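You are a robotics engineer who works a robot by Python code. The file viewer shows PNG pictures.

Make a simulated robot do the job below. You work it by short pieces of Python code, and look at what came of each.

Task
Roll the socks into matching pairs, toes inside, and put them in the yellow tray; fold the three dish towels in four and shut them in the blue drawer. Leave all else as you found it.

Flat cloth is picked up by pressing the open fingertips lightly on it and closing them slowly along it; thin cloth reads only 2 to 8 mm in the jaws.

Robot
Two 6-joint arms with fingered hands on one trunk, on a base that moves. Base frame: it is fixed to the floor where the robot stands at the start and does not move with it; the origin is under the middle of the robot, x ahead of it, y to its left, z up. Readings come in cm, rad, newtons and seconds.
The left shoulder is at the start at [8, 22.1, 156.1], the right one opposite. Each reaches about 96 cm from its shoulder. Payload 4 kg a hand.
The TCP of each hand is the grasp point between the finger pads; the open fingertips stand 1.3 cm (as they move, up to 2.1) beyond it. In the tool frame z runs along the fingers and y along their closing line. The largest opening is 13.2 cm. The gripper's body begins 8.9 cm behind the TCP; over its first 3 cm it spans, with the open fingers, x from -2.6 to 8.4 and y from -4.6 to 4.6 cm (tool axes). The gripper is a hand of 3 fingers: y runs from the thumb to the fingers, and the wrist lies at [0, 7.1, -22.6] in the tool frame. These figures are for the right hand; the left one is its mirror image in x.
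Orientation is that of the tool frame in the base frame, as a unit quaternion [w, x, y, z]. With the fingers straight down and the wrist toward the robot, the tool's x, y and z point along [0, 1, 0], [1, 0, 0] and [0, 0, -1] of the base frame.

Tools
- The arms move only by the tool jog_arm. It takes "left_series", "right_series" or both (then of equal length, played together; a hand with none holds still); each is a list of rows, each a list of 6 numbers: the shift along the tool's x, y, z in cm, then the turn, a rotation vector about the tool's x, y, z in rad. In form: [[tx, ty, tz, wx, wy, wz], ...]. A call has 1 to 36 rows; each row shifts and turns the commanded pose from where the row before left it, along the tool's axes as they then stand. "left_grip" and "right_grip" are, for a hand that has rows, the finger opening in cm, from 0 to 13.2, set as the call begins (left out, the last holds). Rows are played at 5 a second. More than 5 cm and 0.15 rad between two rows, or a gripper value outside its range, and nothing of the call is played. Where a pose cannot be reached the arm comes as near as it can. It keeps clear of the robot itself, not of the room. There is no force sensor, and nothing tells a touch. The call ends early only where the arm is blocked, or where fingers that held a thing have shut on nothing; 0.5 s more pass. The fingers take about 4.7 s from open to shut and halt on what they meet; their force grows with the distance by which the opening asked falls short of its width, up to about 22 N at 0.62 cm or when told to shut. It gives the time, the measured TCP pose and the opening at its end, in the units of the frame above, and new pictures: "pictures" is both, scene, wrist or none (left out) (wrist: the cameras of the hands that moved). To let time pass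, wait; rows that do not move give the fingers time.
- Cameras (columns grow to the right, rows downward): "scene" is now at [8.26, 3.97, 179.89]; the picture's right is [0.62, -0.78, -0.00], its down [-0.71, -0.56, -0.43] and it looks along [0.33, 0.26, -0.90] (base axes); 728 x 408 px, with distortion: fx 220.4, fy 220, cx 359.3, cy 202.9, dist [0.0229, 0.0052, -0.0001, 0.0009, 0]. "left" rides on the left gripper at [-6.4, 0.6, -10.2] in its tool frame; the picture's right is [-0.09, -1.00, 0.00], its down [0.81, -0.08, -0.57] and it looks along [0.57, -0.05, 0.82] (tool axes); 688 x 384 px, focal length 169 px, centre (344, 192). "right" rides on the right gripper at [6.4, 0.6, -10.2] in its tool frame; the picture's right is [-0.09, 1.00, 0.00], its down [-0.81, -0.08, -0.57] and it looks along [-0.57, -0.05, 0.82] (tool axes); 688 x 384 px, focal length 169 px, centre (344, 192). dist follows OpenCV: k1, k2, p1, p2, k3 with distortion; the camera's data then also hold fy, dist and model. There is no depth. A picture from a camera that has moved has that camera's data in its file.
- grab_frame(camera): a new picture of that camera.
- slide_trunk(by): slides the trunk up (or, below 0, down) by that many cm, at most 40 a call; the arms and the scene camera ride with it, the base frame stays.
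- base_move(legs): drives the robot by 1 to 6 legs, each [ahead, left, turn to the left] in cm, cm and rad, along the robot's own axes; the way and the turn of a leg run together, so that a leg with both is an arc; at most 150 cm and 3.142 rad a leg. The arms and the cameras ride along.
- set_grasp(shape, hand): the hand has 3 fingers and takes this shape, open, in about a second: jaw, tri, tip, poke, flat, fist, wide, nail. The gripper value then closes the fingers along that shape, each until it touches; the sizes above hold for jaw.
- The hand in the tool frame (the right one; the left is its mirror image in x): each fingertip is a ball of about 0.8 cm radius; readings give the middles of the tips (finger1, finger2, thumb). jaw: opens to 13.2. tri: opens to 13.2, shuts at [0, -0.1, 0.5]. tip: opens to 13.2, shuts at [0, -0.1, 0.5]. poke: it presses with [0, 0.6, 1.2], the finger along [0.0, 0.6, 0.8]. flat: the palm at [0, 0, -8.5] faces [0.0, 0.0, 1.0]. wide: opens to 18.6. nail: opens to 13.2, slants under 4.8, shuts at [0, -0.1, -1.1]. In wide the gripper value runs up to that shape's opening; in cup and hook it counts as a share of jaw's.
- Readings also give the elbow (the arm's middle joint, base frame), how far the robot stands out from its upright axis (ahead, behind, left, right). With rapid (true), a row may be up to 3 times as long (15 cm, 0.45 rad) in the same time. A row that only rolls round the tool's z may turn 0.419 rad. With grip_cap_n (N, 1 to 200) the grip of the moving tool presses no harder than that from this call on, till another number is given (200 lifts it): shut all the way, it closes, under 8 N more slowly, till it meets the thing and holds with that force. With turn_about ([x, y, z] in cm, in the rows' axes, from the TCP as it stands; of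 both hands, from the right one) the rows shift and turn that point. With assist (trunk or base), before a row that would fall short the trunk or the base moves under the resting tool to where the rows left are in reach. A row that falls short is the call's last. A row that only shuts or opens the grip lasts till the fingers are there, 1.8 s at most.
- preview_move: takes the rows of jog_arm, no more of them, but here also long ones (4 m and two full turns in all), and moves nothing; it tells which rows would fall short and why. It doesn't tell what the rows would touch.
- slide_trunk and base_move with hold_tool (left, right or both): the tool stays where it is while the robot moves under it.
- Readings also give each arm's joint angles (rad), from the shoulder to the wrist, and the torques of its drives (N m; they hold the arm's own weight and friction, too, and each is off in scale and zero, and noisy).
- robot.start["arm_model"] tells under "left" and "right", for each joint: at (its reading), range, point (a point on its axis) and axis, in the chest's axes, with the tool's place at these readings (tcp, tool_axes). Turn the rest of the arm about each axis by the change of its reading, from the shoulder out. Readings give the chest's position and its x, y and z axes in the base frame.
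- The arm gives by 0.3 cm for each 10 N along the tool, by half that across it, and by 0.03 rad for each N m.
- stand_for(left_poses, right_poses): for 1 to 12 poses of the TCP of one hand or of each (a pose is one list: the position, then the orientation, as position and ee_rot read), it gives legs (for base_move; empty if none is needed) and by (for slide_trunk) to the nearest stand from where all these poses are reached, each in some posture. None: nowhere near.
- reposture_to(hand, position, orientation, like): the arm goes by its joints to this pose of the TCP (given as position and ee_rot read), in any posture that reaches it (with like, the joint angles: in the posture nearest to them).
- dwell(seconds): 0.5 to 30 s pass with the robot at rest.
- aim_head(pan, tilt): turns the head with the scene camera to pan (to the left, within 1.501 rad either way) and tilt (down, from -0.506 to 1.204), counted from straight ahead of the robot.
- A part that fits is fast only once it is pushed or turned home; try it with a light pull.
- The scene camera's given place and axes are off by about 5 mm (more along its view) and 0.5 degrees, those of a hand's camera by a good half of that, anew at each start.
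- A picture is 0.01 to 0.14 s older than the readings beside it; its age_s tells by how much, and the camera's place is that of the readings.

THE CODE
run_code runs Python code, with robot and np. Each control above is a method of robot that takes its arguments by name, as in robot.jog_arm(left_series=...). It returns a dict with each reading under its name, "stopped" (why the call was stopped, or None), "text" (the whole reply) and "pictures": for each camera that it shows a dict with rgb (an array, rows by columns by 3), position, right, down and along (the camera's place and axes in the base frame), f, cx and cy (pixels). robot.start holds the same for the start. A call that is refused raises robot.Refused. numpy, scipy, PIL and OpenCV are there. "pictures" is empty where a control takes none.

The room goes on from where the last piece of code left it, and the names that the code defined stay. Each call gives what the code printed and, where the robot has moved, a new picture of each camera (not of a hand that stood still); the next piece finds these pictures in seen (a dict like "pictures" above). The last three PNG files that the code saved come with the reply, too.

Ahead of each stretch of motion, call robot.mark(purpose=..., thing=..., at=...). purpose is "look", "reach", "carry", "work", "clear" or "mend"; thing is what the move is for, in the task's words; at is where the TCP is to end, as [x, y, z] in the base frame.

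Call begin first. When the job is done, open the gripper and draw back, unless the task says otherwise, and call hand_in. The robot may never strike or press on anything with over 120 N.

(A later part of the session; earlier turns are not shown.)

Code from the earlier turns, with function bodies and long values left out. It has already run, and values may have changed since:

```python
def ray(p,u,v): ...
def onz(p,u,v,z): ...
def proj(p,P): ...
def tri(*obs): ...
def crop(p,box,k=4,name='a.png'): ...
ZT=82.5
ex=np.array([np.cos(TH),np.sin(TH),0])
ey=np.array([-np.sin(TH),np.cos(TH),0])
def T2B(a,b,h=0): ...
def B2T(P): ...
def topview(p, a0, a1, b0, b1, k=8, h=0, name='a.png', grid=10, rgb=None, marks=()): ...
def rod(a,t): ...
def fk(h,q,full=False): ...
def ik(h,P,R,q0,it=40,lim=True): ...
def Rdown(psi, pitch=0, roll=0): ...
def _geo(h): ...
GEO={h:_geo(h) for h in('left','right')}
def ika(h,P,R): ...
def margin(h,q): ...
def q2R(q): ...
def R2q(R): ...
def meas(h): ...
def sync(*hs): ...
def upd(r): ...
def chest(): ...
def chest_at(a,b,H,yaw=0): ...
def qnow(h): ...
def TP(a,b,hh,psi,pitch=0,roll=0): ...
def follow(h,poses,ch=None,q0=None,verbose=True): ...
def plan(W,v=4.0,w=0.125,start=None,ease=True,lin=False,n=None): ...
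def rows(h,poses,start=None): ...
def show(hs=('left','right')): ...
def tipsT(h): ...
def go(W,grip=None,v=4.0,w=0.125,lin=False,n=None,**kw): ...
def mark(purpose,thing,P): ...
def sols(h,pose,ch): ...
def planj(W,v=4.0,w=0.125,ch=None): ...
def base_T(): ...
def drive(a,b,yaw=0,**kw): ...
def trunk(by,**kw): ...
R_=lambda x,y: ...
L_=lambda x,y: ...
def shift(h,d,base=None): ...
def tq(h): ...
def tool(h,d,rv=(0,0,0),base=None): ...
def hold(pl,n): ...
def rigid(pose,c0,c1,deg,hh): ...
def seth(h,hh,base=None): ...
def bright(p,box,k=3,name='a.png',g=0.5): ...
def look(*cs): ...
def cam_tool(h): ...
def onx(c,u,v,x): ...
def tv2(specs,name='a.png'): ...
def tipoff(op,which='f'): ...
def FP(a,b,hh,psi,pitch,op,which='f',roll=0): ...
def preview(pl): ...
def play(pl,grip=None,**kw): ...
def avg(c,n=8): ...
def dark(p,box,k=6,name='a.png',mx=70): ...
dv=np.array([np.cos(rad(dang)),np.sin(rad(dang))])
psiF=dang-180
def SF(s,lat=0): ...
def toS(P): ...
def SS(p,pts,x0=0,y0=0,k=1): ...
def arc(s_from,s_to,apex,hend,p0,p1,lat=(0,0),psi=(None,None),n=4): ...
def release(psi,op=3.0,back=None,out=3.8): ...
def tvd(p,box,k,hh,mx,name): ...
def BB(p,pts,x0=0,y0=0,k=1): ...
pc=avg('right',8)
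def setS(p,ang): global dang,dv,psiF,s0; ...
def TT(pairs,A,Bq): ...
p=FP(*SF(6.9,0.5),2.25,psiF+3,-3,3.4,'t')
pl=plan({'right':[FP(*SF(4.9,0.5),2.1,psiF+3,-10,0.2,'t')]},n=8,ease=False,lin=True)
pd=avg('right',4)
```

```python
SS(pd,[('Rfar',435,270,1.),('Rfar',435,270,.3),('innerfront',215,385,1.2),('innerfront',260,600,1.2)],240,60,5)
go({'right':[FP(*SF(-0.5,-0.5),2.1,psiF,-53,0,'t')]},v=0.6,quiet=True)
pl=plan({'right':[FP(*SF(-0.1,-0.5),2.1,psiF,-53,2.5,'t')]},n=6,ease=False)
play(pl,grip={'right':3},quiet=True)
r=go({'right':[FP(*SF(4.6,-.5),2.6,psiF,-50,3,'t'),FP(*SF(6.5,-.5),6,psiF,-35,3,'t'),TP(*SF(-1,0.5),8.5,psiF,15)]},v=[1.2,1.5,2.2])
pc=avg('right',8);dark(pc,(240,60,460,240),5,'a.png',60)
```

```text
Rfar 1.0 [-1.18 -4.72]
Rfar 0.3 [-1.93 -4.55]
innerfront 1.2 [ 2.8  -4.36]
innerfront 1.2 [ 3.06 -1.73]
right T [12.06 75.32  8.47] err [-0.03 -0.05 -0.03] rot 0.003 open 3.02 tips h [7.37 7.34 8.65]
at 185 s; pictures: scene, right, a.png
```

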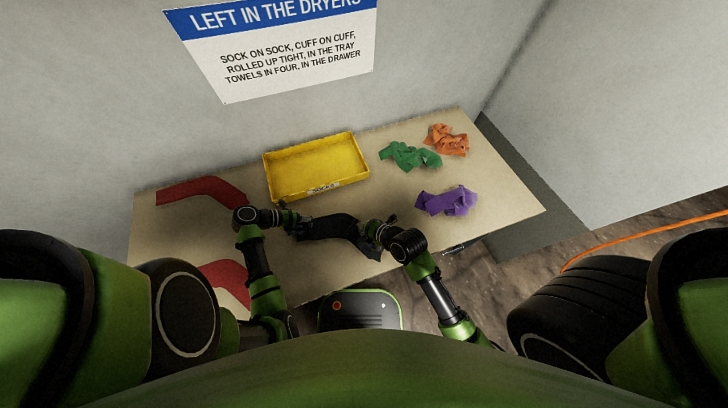

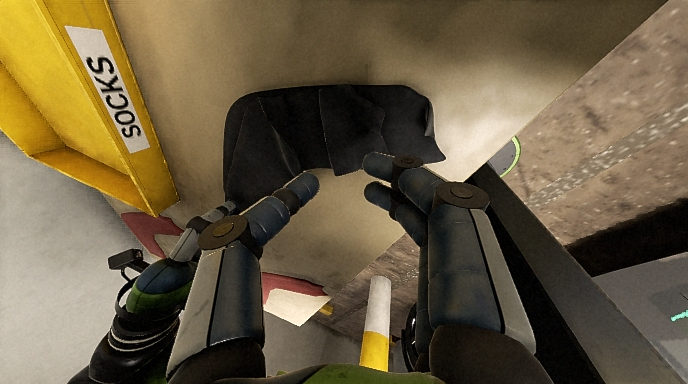

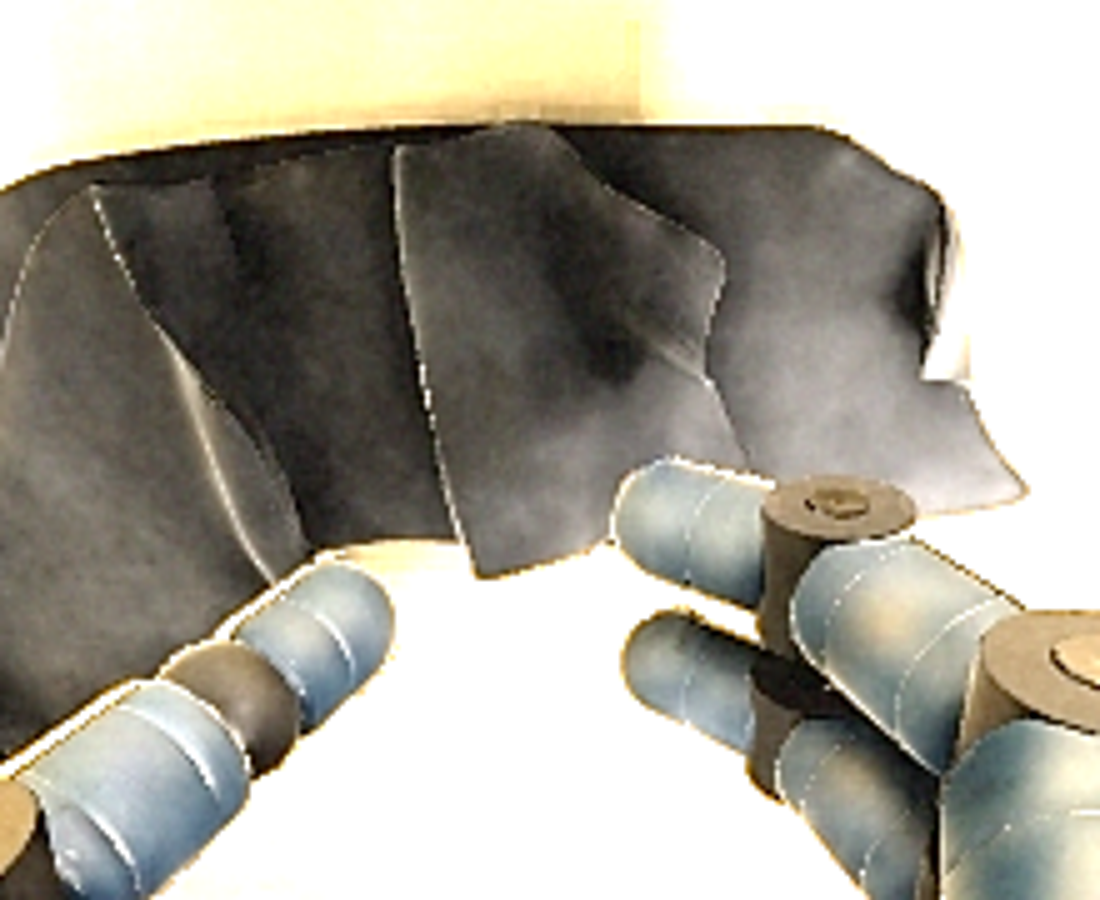

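```python
SS(pc,[('bot tip near',1027,490,0),('bot notch',925,378,0),('bot shoulder far',820,127,0),('top end',722,262,.6),('top end',745,465,.6),('Z front far',398,148,1.2),('Z front near',478,575,1.2),('pleat far',95,188,1.5),('pleat near',285,590,1.5),('pleat base',230,200,.5),('pleat base',300,520,.5),('inner edge',400,540,0),('outer edge',300,133,0)],240,60,5)
tvd(pc,(0,32,62,98),30,0.3,60,'b.png')
```

```text
bot tip near 0 [-9.36  2.17]
bot notch 0 [-7.06 -0.16]
bot shoulder far 0 [-4.66 -4.55]
top end 0.6 [-3.11 -2.57]
top end 0.6 [-3.75  1.44]
Z front far 1.2 [ 2.77 -4.91]
Z front near 1.2 [2.41 4.12]
pleat far 1.5 [ 9.38 -4.74]
pleat near 1.5 [7.73 4.68]
pleat base 0.5 [ 6.99 -4.23]
pleat base 0.5 [7.38 3.14]
inner edge 0 [4.91 3.89]
outer edge 0 [ 5.33 -5.25]
at 185 s; pictures: b.png
```

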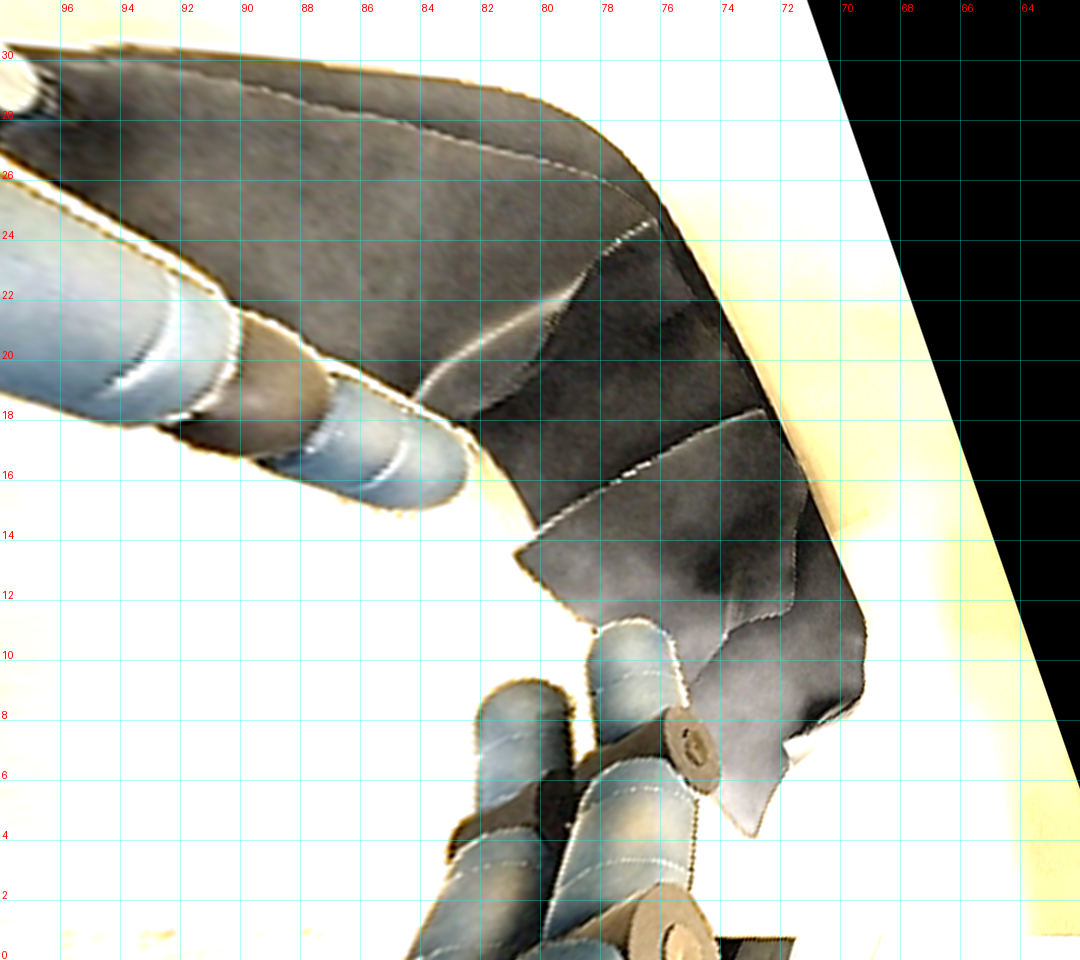

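```python
mark('mend','black socks',T2B(*SF(-6.5),1))
pin=FP(*SF(11.5,0.8),0.55,100,20,2.5)
r0=FP(*SF(-1.2,-0.5),0.95,psiF,20,3)
go({'left':[shift('left',[0,0,2.2]),shift('left',[0,0,2.5],pin),pin],'right':[shift('right',[0,0,5],r0),shift('right',[0,0,2],r0),r0]},v=[1.5,3,0.8],quiet=True)
go({'right':[FP(*SF(-3.5,-0.5),0.82,psiF,20,3),FP(*SF(-6.3,-0.4),0.75,psiF,20,3)]},v=0.55)
print(tq('left'),tq('right'))
pc=avg('right',6);dark(pc,(190,60,470,260),4,'a.png',60)
```

```text
right T [ 9.56 73.    2.02] err [-0.   -0.01  0.  ] rot 0.002 open 2.96 tips h [0.75 0.71 2.41]
[0.67 4.5  5.71 0.2  0.08 0.06] [-1.38 -2.22  6.82  0.24  0.57 -0.07]
at 191 s; pictures: scene, right, left, a.png
```

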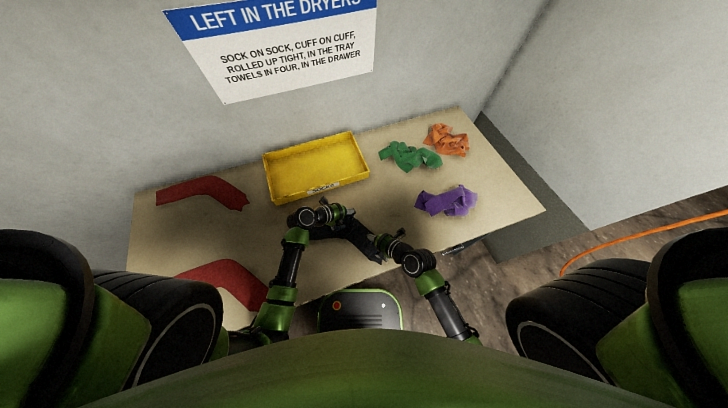

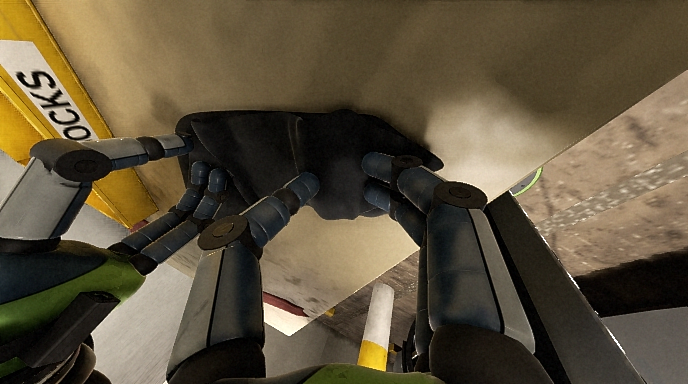

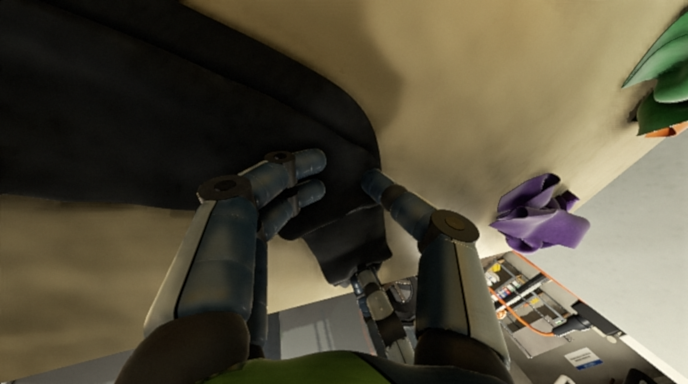

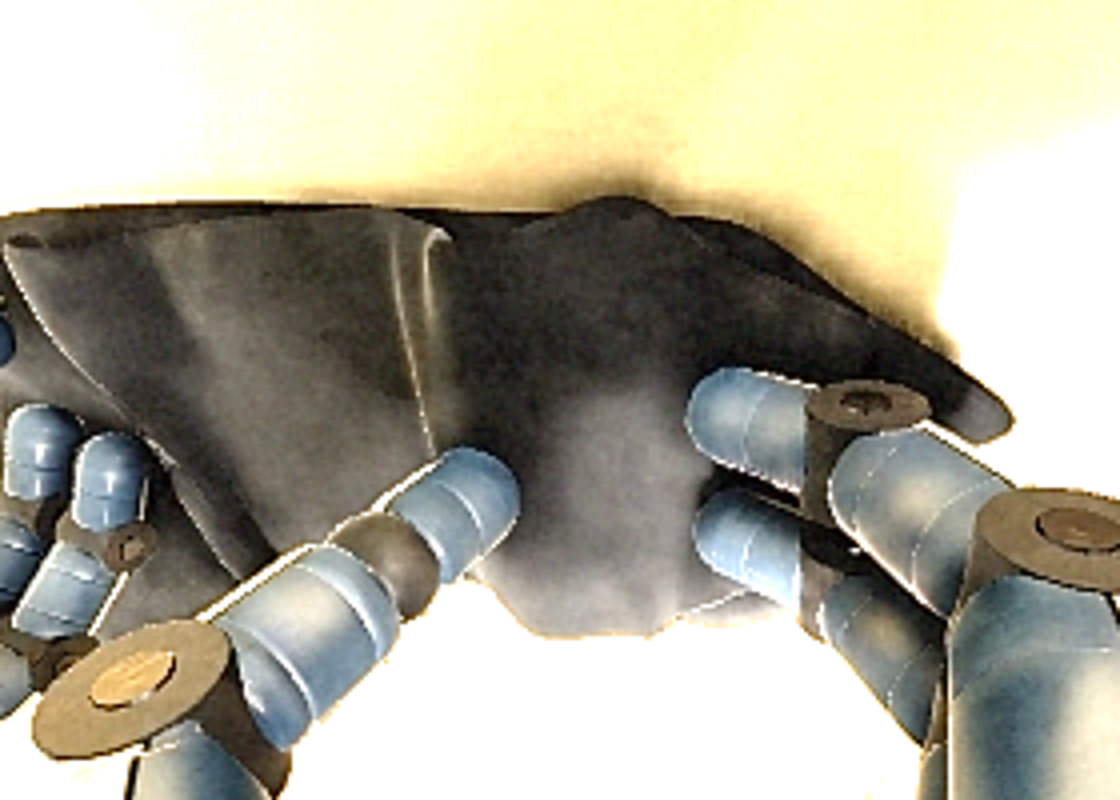

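```python
go({'right':[shift('right',[0,0,-0.35])],'left':[shift('left',[0,0,0.22])]},n=1,quiet=True)
go({'left':[FP(*SF(15.0,1.0),0.77,100,20,2.5)]},v=0.55,quiet=True)
print(tq('left'),tq('right'))
r=go({'left':[shift('left',[0,0,2.5]),TP(16,90,9,118,35)],'right':[shift('right',[0,0,2.5]),TP(*SF(-5,0.5),7,psiF,15)]},v=[1.3,2.5],grip={'left':0.3})
pc=avg('right',8);dark(pc,(190,40,470,240),4,'a.png',60)
tvd(pc,(-2,32,62,98),30,0.3,60,'b.png')
```

```text
[ 1.27  6.08  6.33  0.55  0.2  -0.05] [-0.82 -3.05  4.37 -0.27  0.2  -0.12]
left hand would fall short: row 8, 9 (row 8: the arm would meet the robot's body; short by 0.4 cm and 0.0 rad; no clear posture reaches the last pose from here; it does with the base 10.0 cm ahead and 0.0 to the left; it does with the tool turned by [0.244, 0.087, 0.0] rad about the base axes; with assist the robot looks for a place from which the rows are in reach)
left n 9 margins [1.59 0.42 0.32 1.56 0.85 0.99] maxstep 0.13 end [ 0.28 -0.73  2.24  1.3  -1.02  1.66] min|q6| 0.97
right n 9 margins [1.42 0.56 0.28 2.17 1.18 0.4 ] maxstep 0.05 end [-0.45 -0.58  2.28  0.44 -0.83  2.6 ] min|q6| 0.66
Traceback (most recent call last):
  File "code71", line 4, in <module>
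    r=go({'left':[shift('left',[0,0,2.5]),TP(16,90,9,118,35)],'right':[shift('right',[0,0,2.5]),TP(*SF(-5,0.5),7,psiF,15)]},v=[1.3,2.5],grip={'left':0.3})
  File "code8", line 88, in go
    def go(W,grip=None,v=4.0,w=0.125,lin=False,n=None,**kw): return play(plan(W,v,w,lin=lin,n=n),grip,**kw)
                                                                    ~~~~^^^^^^^^^^^^^^^^^^^^^^^^^^^^^^^^^^^
  File "code31", line 12, in play
    raise RuntimeError('preview says short')
RuntimeError: preview says short
at 195 s; pictures: scene, left
```

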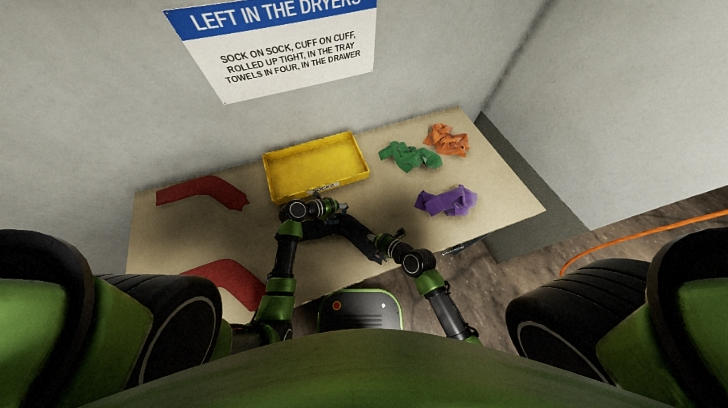

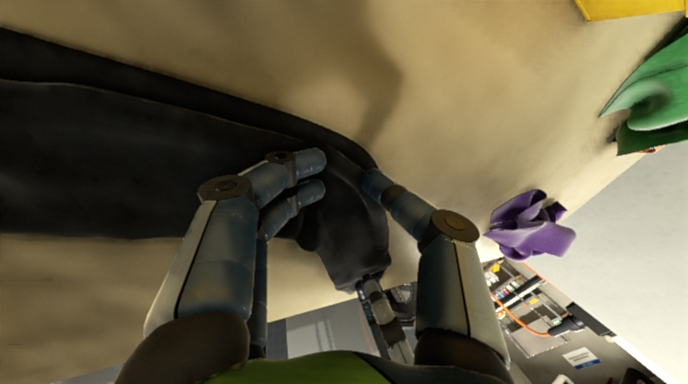

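```python
def feas(h,pose,ch,mg=0.04):
    cp,cR=ch;best=-9
    for q in ika(h,cR.T@(pose[0]-cp),cR.T@pose[1])[:2]:
        if q[4]>0: continue
        sg=GEO[h]['sg'];S=GEO[h]['S'];el=q[1]+0.103
        e=S+37.7*np.array([np.sin(el)*np.cos(q[0]*sg),np.sin(el)*np.sin(q[0]*sg),-np.cos(el)])
        body=max((e[1]*sg-18.9)/10,(e[0]-6)/10)
        j7=q[5] if q[5]>-1.5 else q[5]+2*np.pi
        m=min(margin(h,q),3.0-j7,body,(q[2]-0.45),abs(q[4])-0.25)
        best=max(best,m)
    return best
def search(poses,A,Bs,Y,Hs,top=6):
    res=[]
    for a in A:
        for b in Bs:
            for yw in Y:
                for H in Hs:
                    ch=chest_at(a,b,H,yw);m=9
                    for h,p in poses:
                        m=min(m,feas(h,p,ch))
                        if m<-0.3:break
                    res.append((round(m,3),a,b,yw,H))
    res.sort(reverse=True);return res[:top]
poses=[('right',TP(*SF(-5.7),1.2,psiF,0)),('right',FP(*SF(0),2,psiF,-53,0,'t')),('right',FP(*SF(-4),.5,psiF,42,3)),('right',FP(*SF(10),2,psiF,-53,0,'t')),('right',FP(*SF(14),3,psiF,-50,3,'t')),
 ('left',FP(*SF(0.5,3.4),1.3,118,48,0.3)),('left',FP(*SF(6.5,3.4),2,118,48,0.3)),('left',FP(*SF(3,10),7,118,45,0.3))]
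print(search(poses,range(-34,-20,2),range(84,102,2),(0,-0.15,-0.3,-0.45),(142,138,134)))
print(search(poses,range(-34,-20,2),range(84,102,2),(0,-0.15,-0.3,-0.45),(142,)))
```

```text
[(np.float64(0.073), -30, 94, -0.15, 138), (np.float64(0.053), -30, 92, -0.15, 138), (np.float64(0.047), -28, 92, -0.15, 138), (np.float64(0.046), -26, 92, -0.3, 138), (np.float64(0.042), -28, 92, -0.15, 142), (np.float64(0.04), -26, 92, -0.15, 138)]
[(np.float64(0.042), -28, 92, -0.15, 142), (np.float64(0.035), -26, 92, -0.15, 142), (np.float64(0.034), -24, 92, -0.3, 142), (np.float64(0.028), -24, 94, -0.3, 142), (np.float64(0.027), -22, 92, -0.3, 142), (np.float64(0.006), -28, 94, -0.15, 142)]
at 195 s; pictures: none, as the robot has not moved
```

```python
mark('reach','black socks',T2B(*SF(-5.7),1.2))
go({'left':[shift('left',[0,0,2.5]),shift('left',[0,6,7])],'right':[shift('right',[0,0,2.5]),TP(*SF(-5,0.8),7,psiF,12)]},v=[1.3,2.5],grip={'left':0.3},quiet=True)
drive(-26.5,92,-0.18,hold_tool='right')
r=go({'left':[FP(*SF(1,13),7,118,45,0.3)]},v=3)
pc=avg('right',8);dark(pc,(190,40,470,240),4,'a.png',60)
tvd(pc,(-2,32,62,98),30,0.3,60,'b.png')
```

```text
base [-26.2   91.56  -0.18]
left T [ 8.01 87.18  8.08] err [-0.1   0.1   0.05] rot 0.004 open 0.34 tips h [7.04 7.03 8.48]
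at 201 s; pictures: scene, right, left, a.png, b.png
```

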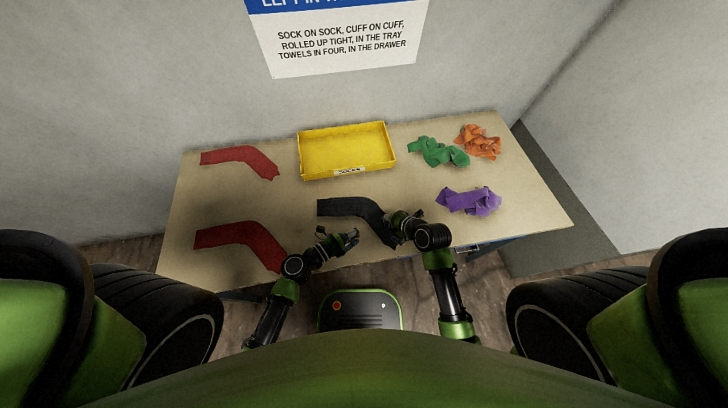

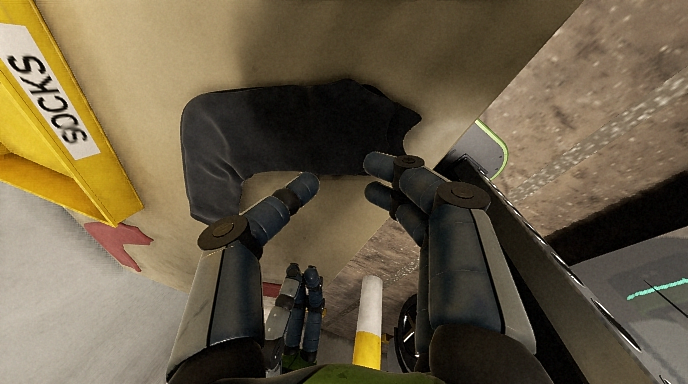

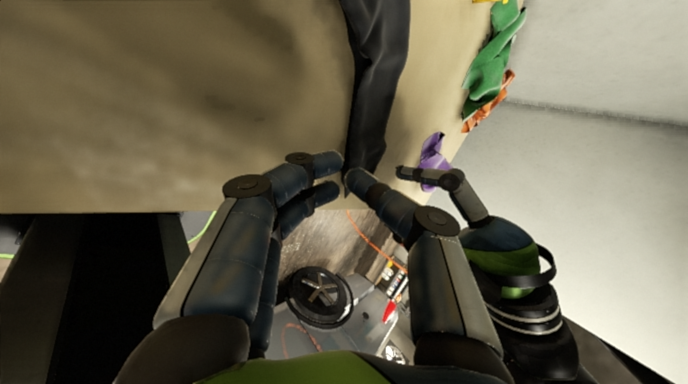

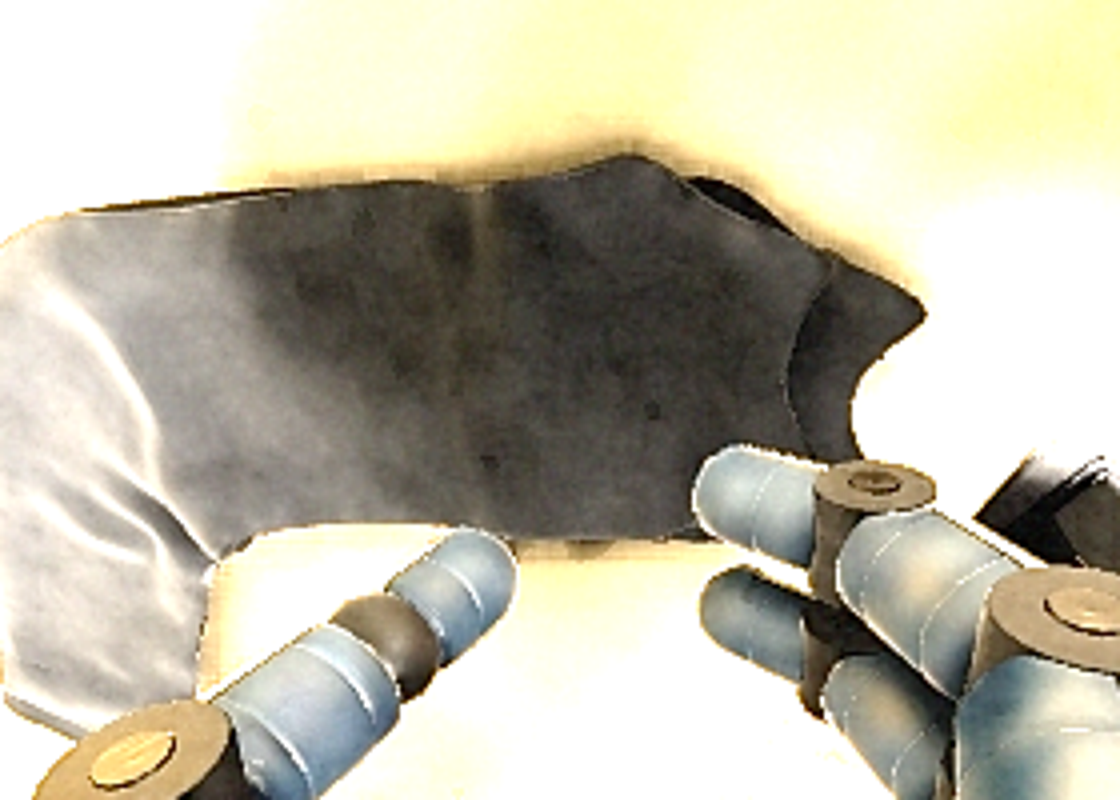

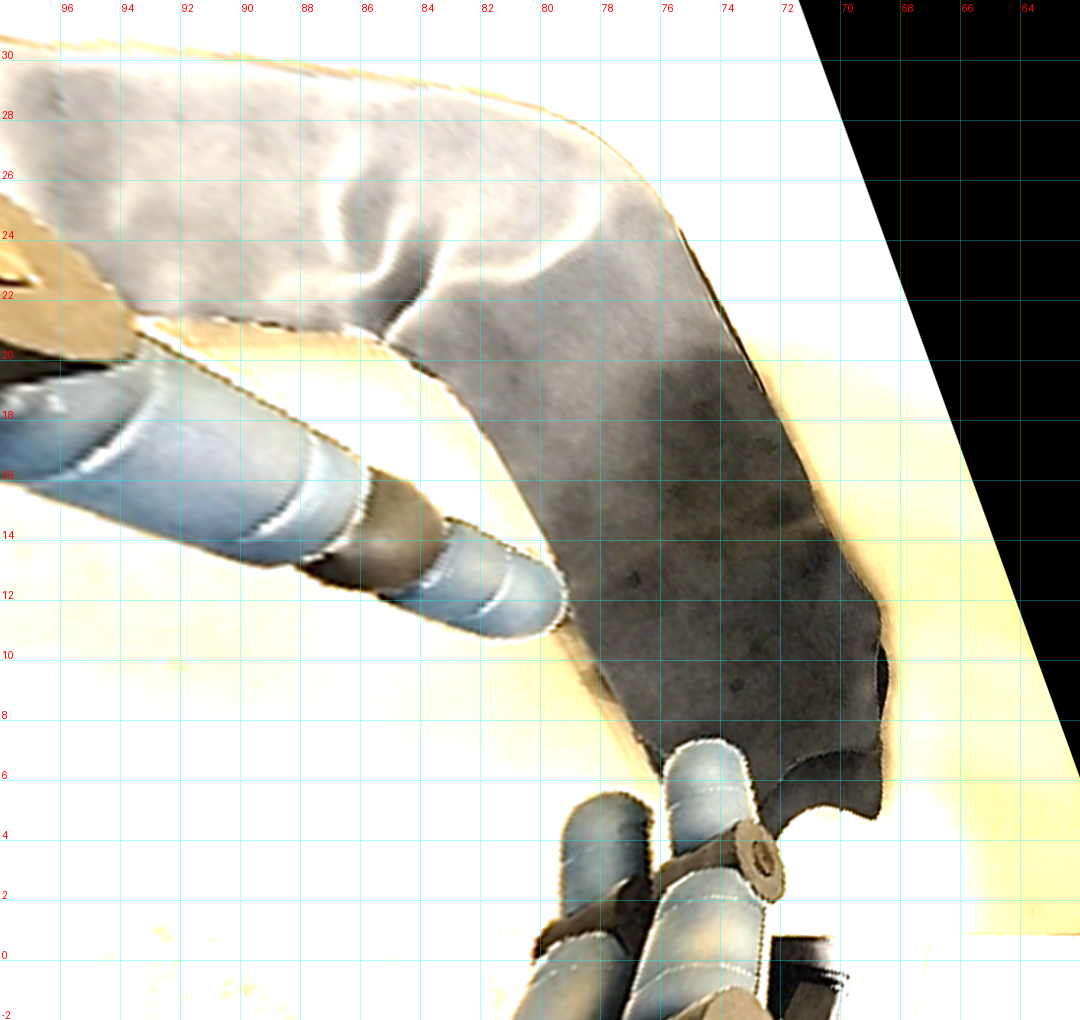

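```python
setS((4.07,69.98),28)
mark('work','black socks',T2B(*SF(8),2.8))
p1=FP(*SF(5.6,-0.5),0.72,psiF,3,2.1,'t')
go({'right':[shift('right',[0,0,1.8],p1),p1]},v=[2,0.8],grip={'right':2.1})
print(tq('right'))
pl=plan({'right':[FP(*SF(5.6,-0.5),0.72,psiF,6,0.3,'t')]},n=5,ease=False)
r=play(hold(pl,2),grip={'right':0},grip_cap_n=14);print(tq('right'))
pd=avg('right',4);dark(pd,(240,60,460,240),5,'a.png',60)
r=go({'right':[FP(*SF(5.8,-.5),2.4,psiF,-8,0,'t'),FP(*SF(7.2,-.5),3.8,psiF,-30,0,'t')]},v=0.9)
pd=avg('right',4);dark(pd,(240,60,460,240),5,'b.png',60)
```

```text
right T [ 7.45 71.25  1.14] err [-0.07  0.01  0.09] rot 0.005 open 2.31 tips h [0.6  0.59 0.82]
[-0.77  1.19  5.5   0.23  0.61 -0.13]
right T [ 8.25 71.71  1.09] err [-0.04  0.05  0.05] rot 0.004 open 0.81 tips h [0.59 0.59 1.13]
[-0.53  1.99  6.71  0.25  0.61 -0.09]
right T [10.14 72.75  4.64] err [-0.03  0.09  0.03] rot 0.006 open 0.47 tips h [4.67 4.6  4.1 ]
at 207 s; pictures: scene, right, a.png, b.png
```

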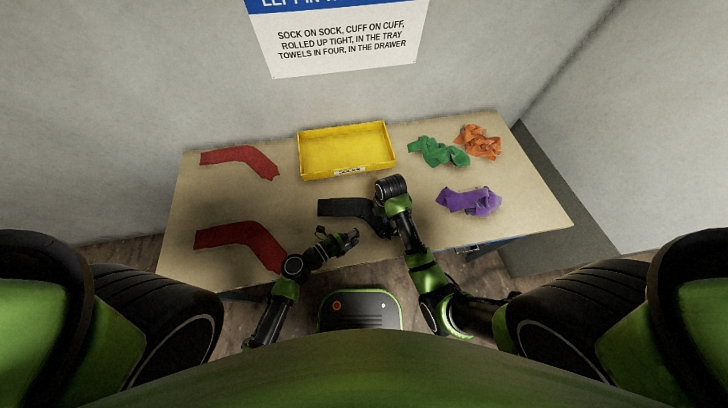

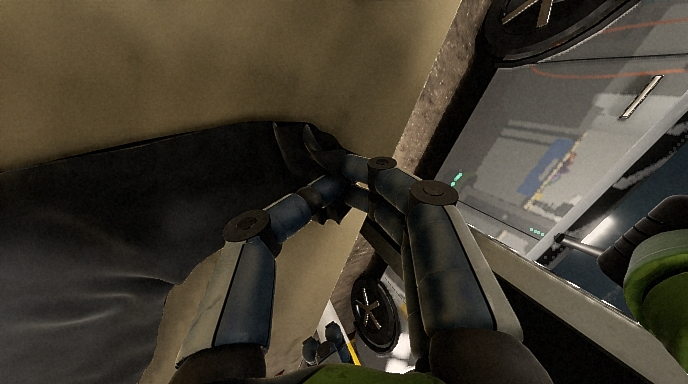

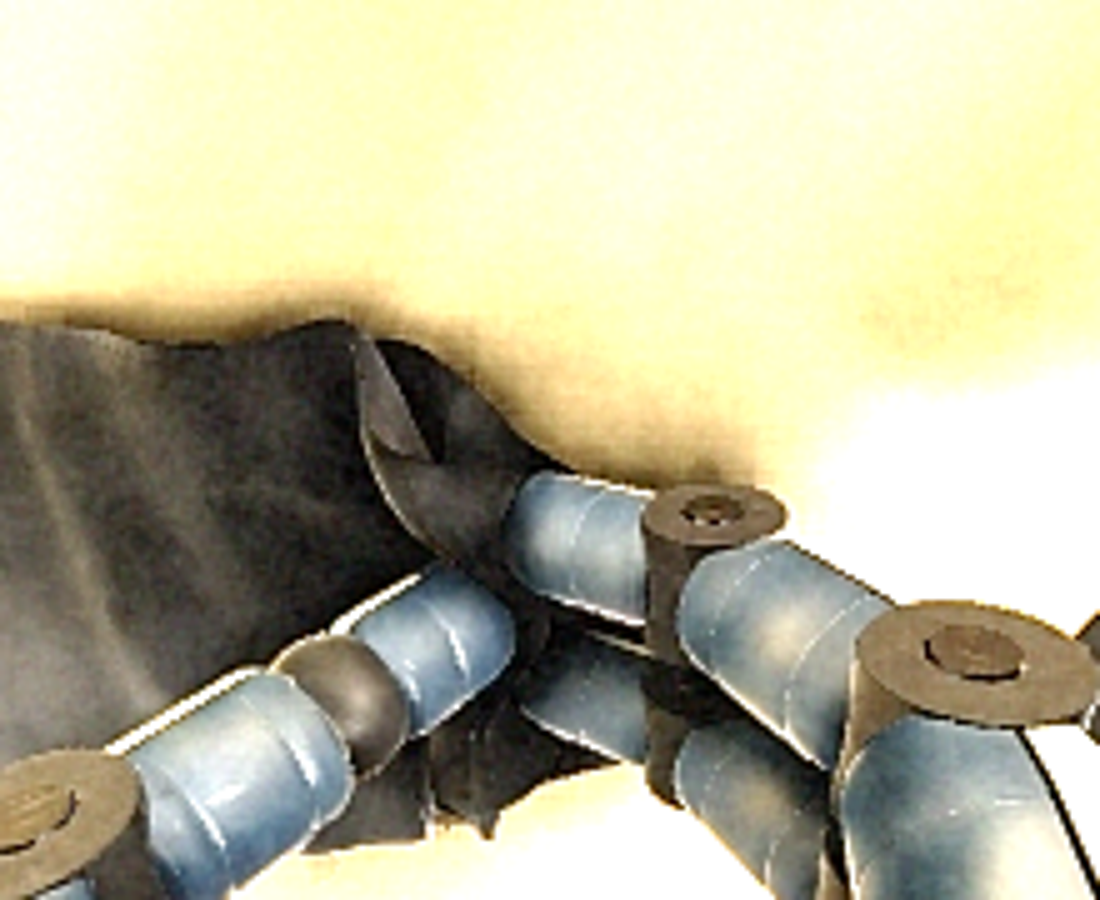

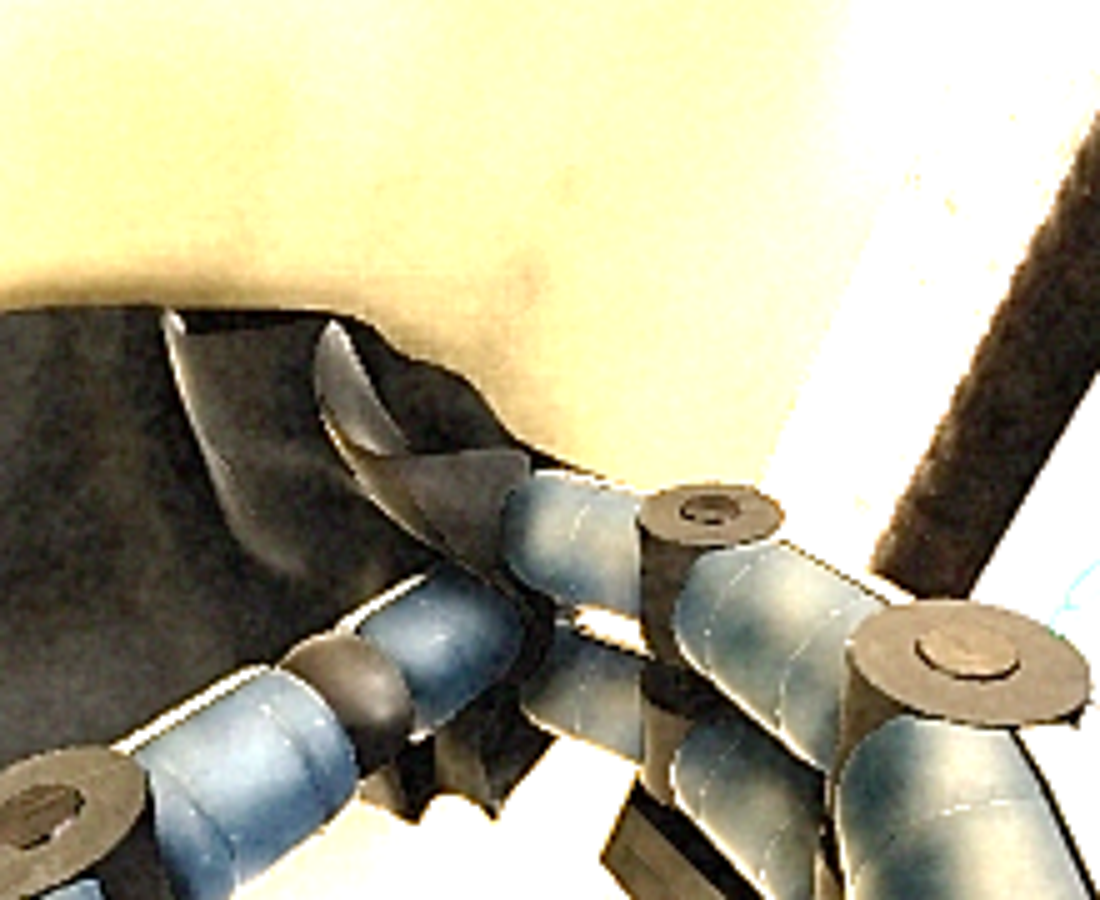

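```python
r=go({'right':[FP(*SF(9.0,-.6),3.7,psiF,-52,0,'t'),FP(*SF(9.8,-.7),1.9,psiF,-54,0,'t')]},v=0.9)
pd=avg('right',4);dark(pd,(240,60,460,240),5,'a.png',60)
pa=avg('left',4);dark(pa,(280,60,500,240),5,'b.png',60)
for lat in(3.2,3.8,4.5,5.5):
    p=FP(*SF(8.6,lat),1.4,118,48,0.3);print(lat,preview({'left':[shift('left',[0,0,3],p),p]}))
```

```text
right T [12.87 73.92  2.84] err [-0.03  0.04 -0.02] rot 0.003 open 0.49 tips h [3.23 3.17 2.3 ]
3.2 True
3.8 True
4.5 True
5.5 True
at 209 s; pictures: scene, right, a.png, b.png
```

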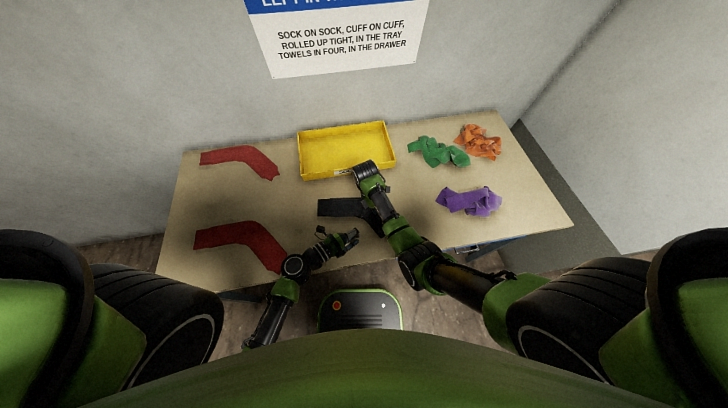

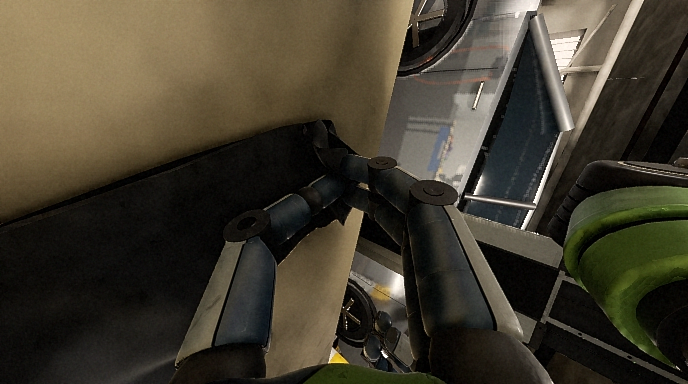

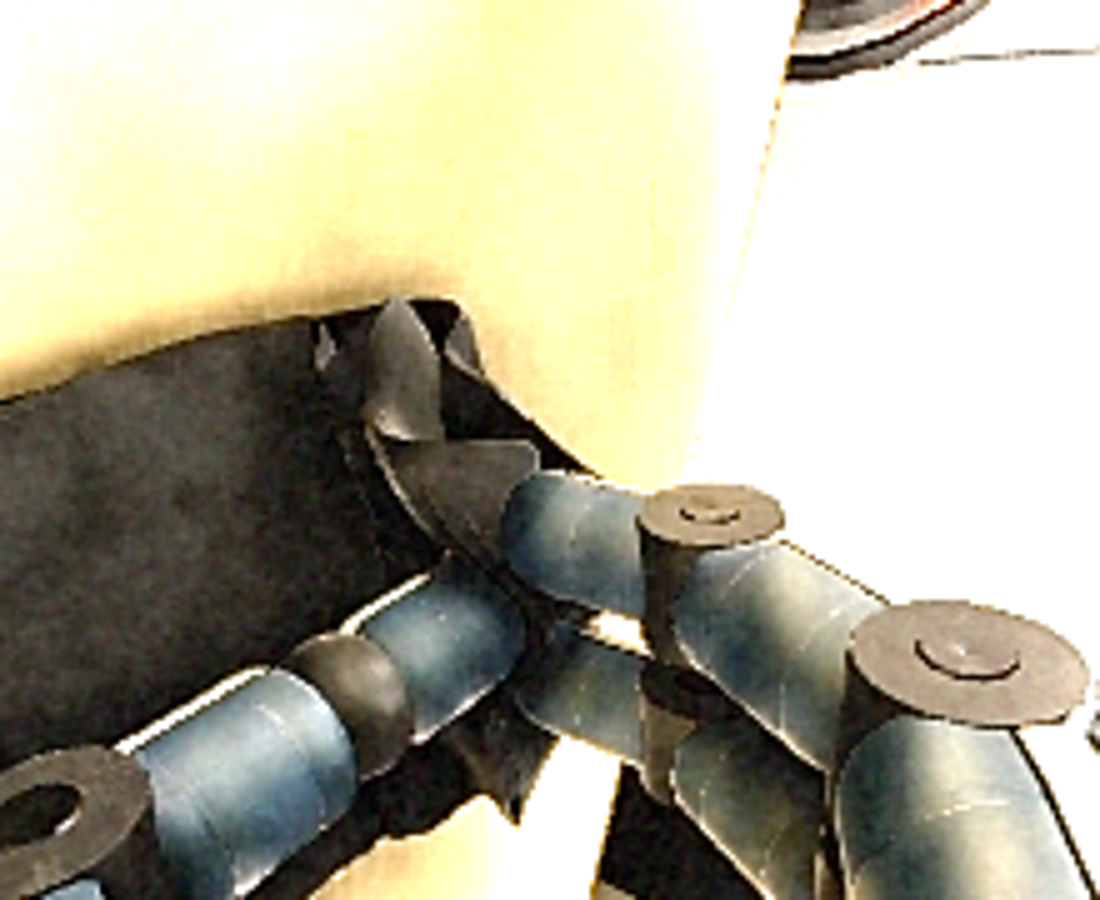

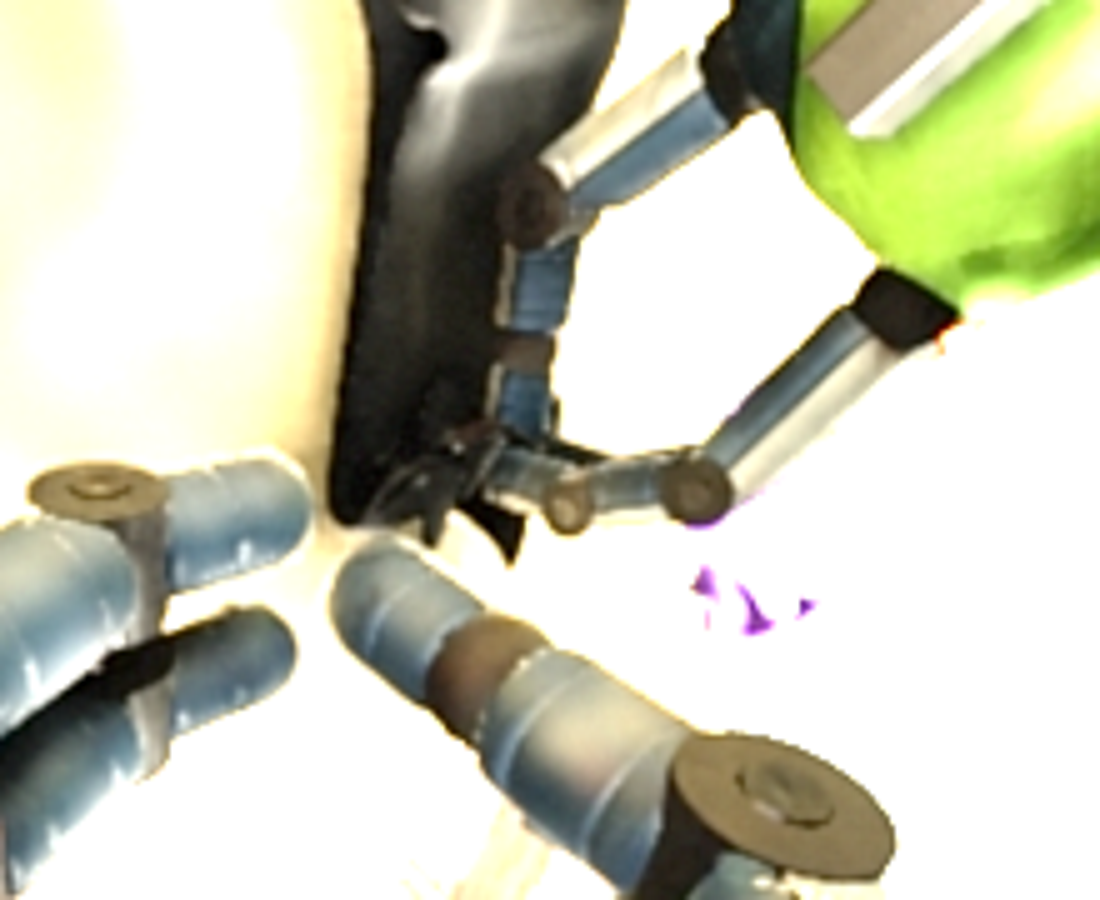

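```python
mark('work','black socks',T2B(*SF(8.3,3),2))
p=FP(*SF(8.4,3.3),1.5,118,48,0.3)
r=go({'left':[FP(*SF(8.4,6.5),5.5,118,48,0.3),FP(*SF(8.4,3.6),4.6,118,48,0.3)]},v=[2,1.2])
pd=avg('right',4);dark(pd,(240,90,460,270),5,'a.png',60)
pa=avg('left',4);dark(pa,(280,60,500,240),5,'b.png',60)
```

```text
left T [ 9.79 76.93  5.7 ] err [-0.12  0.05  0.06] rot 0.003 open 0.34 tips h [4.64 4.64 6.15]
at 211 s; pictures: scene, left, a.png, b.png
```

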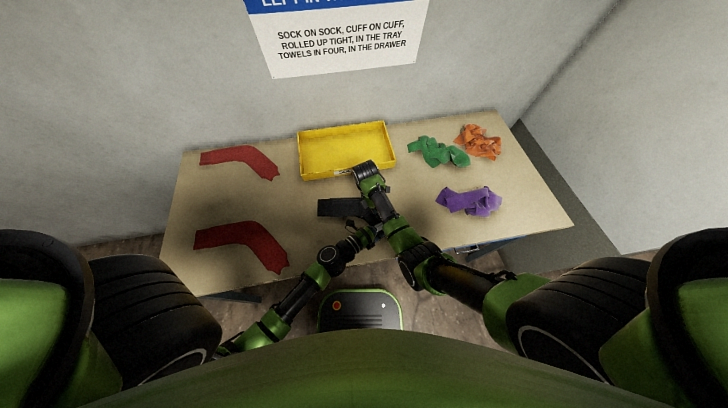

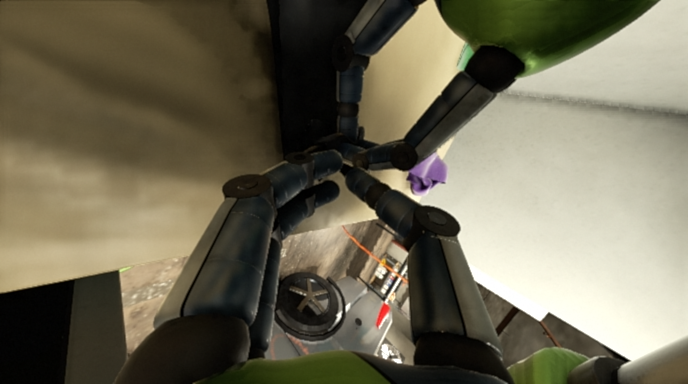

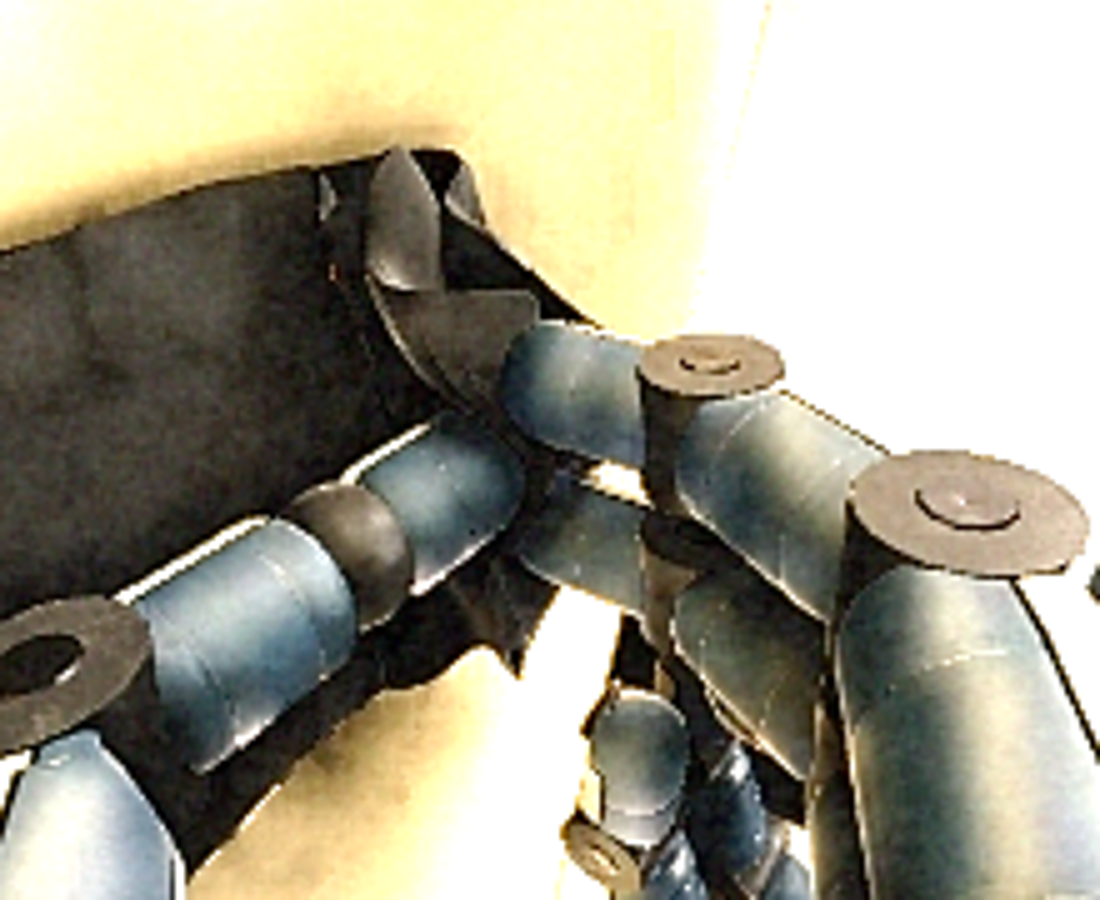

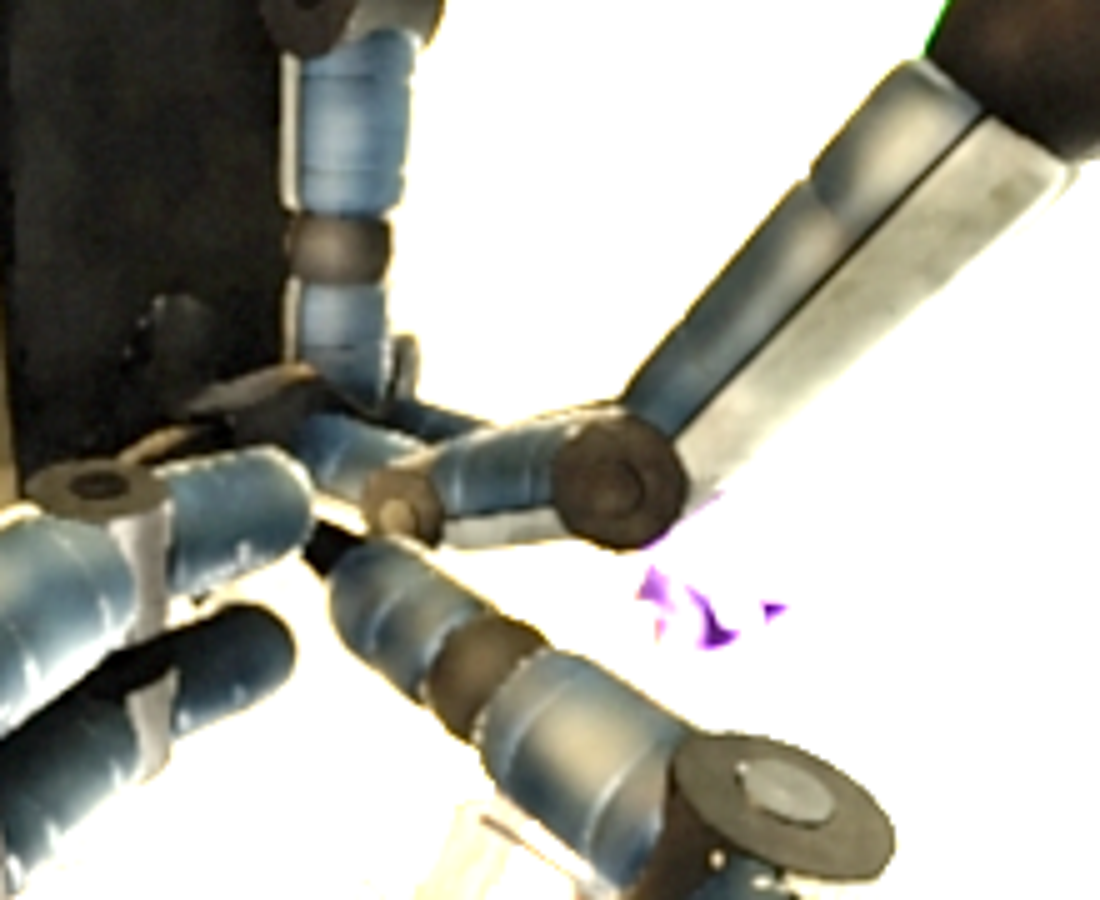

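```python
def onlat(p,u,v,lat):
    o,d=ray(p,u,v);n=-dv[1]*ex+dv[0]*ey;t=(lat-toS(o)[1])/(d@n);X=o+t*d;return np.r_[toS(X),X[2]-ZT]
for lat in(3,4):print(onlat(pd,343,226,lat),onlat(pd,318,228,lat))
r=go({'left':[FP(*SF(8.6,3.1),2.6,118,48,0.3),FP(*SF(8.7,3.0),1.3,118,48,0.3)]},v=0.7)
print(tq('left'))
pd=avg('right',4);dark(pd,(240,90,460,270),5,'a.png',60)
pa=avg('left',4);dark(pa,(280,60,500,240),5,'b.png',60)
```

```text
[10.35  3.    2.85] [11.58  3.    1.23]
[9.63 4.   2.21] [10.99  4.    0.42]
left T [10.29 76.59  2.41] err [-0.15  0.11  0.07] rot 0.002 open 0.23 tips h [1.35 1.35 2.86]
[ 0.96  3.76  6.43  0.27 -0.59 -0.02]
at 217 s; pictures: scene, left, a.png, b.png
```

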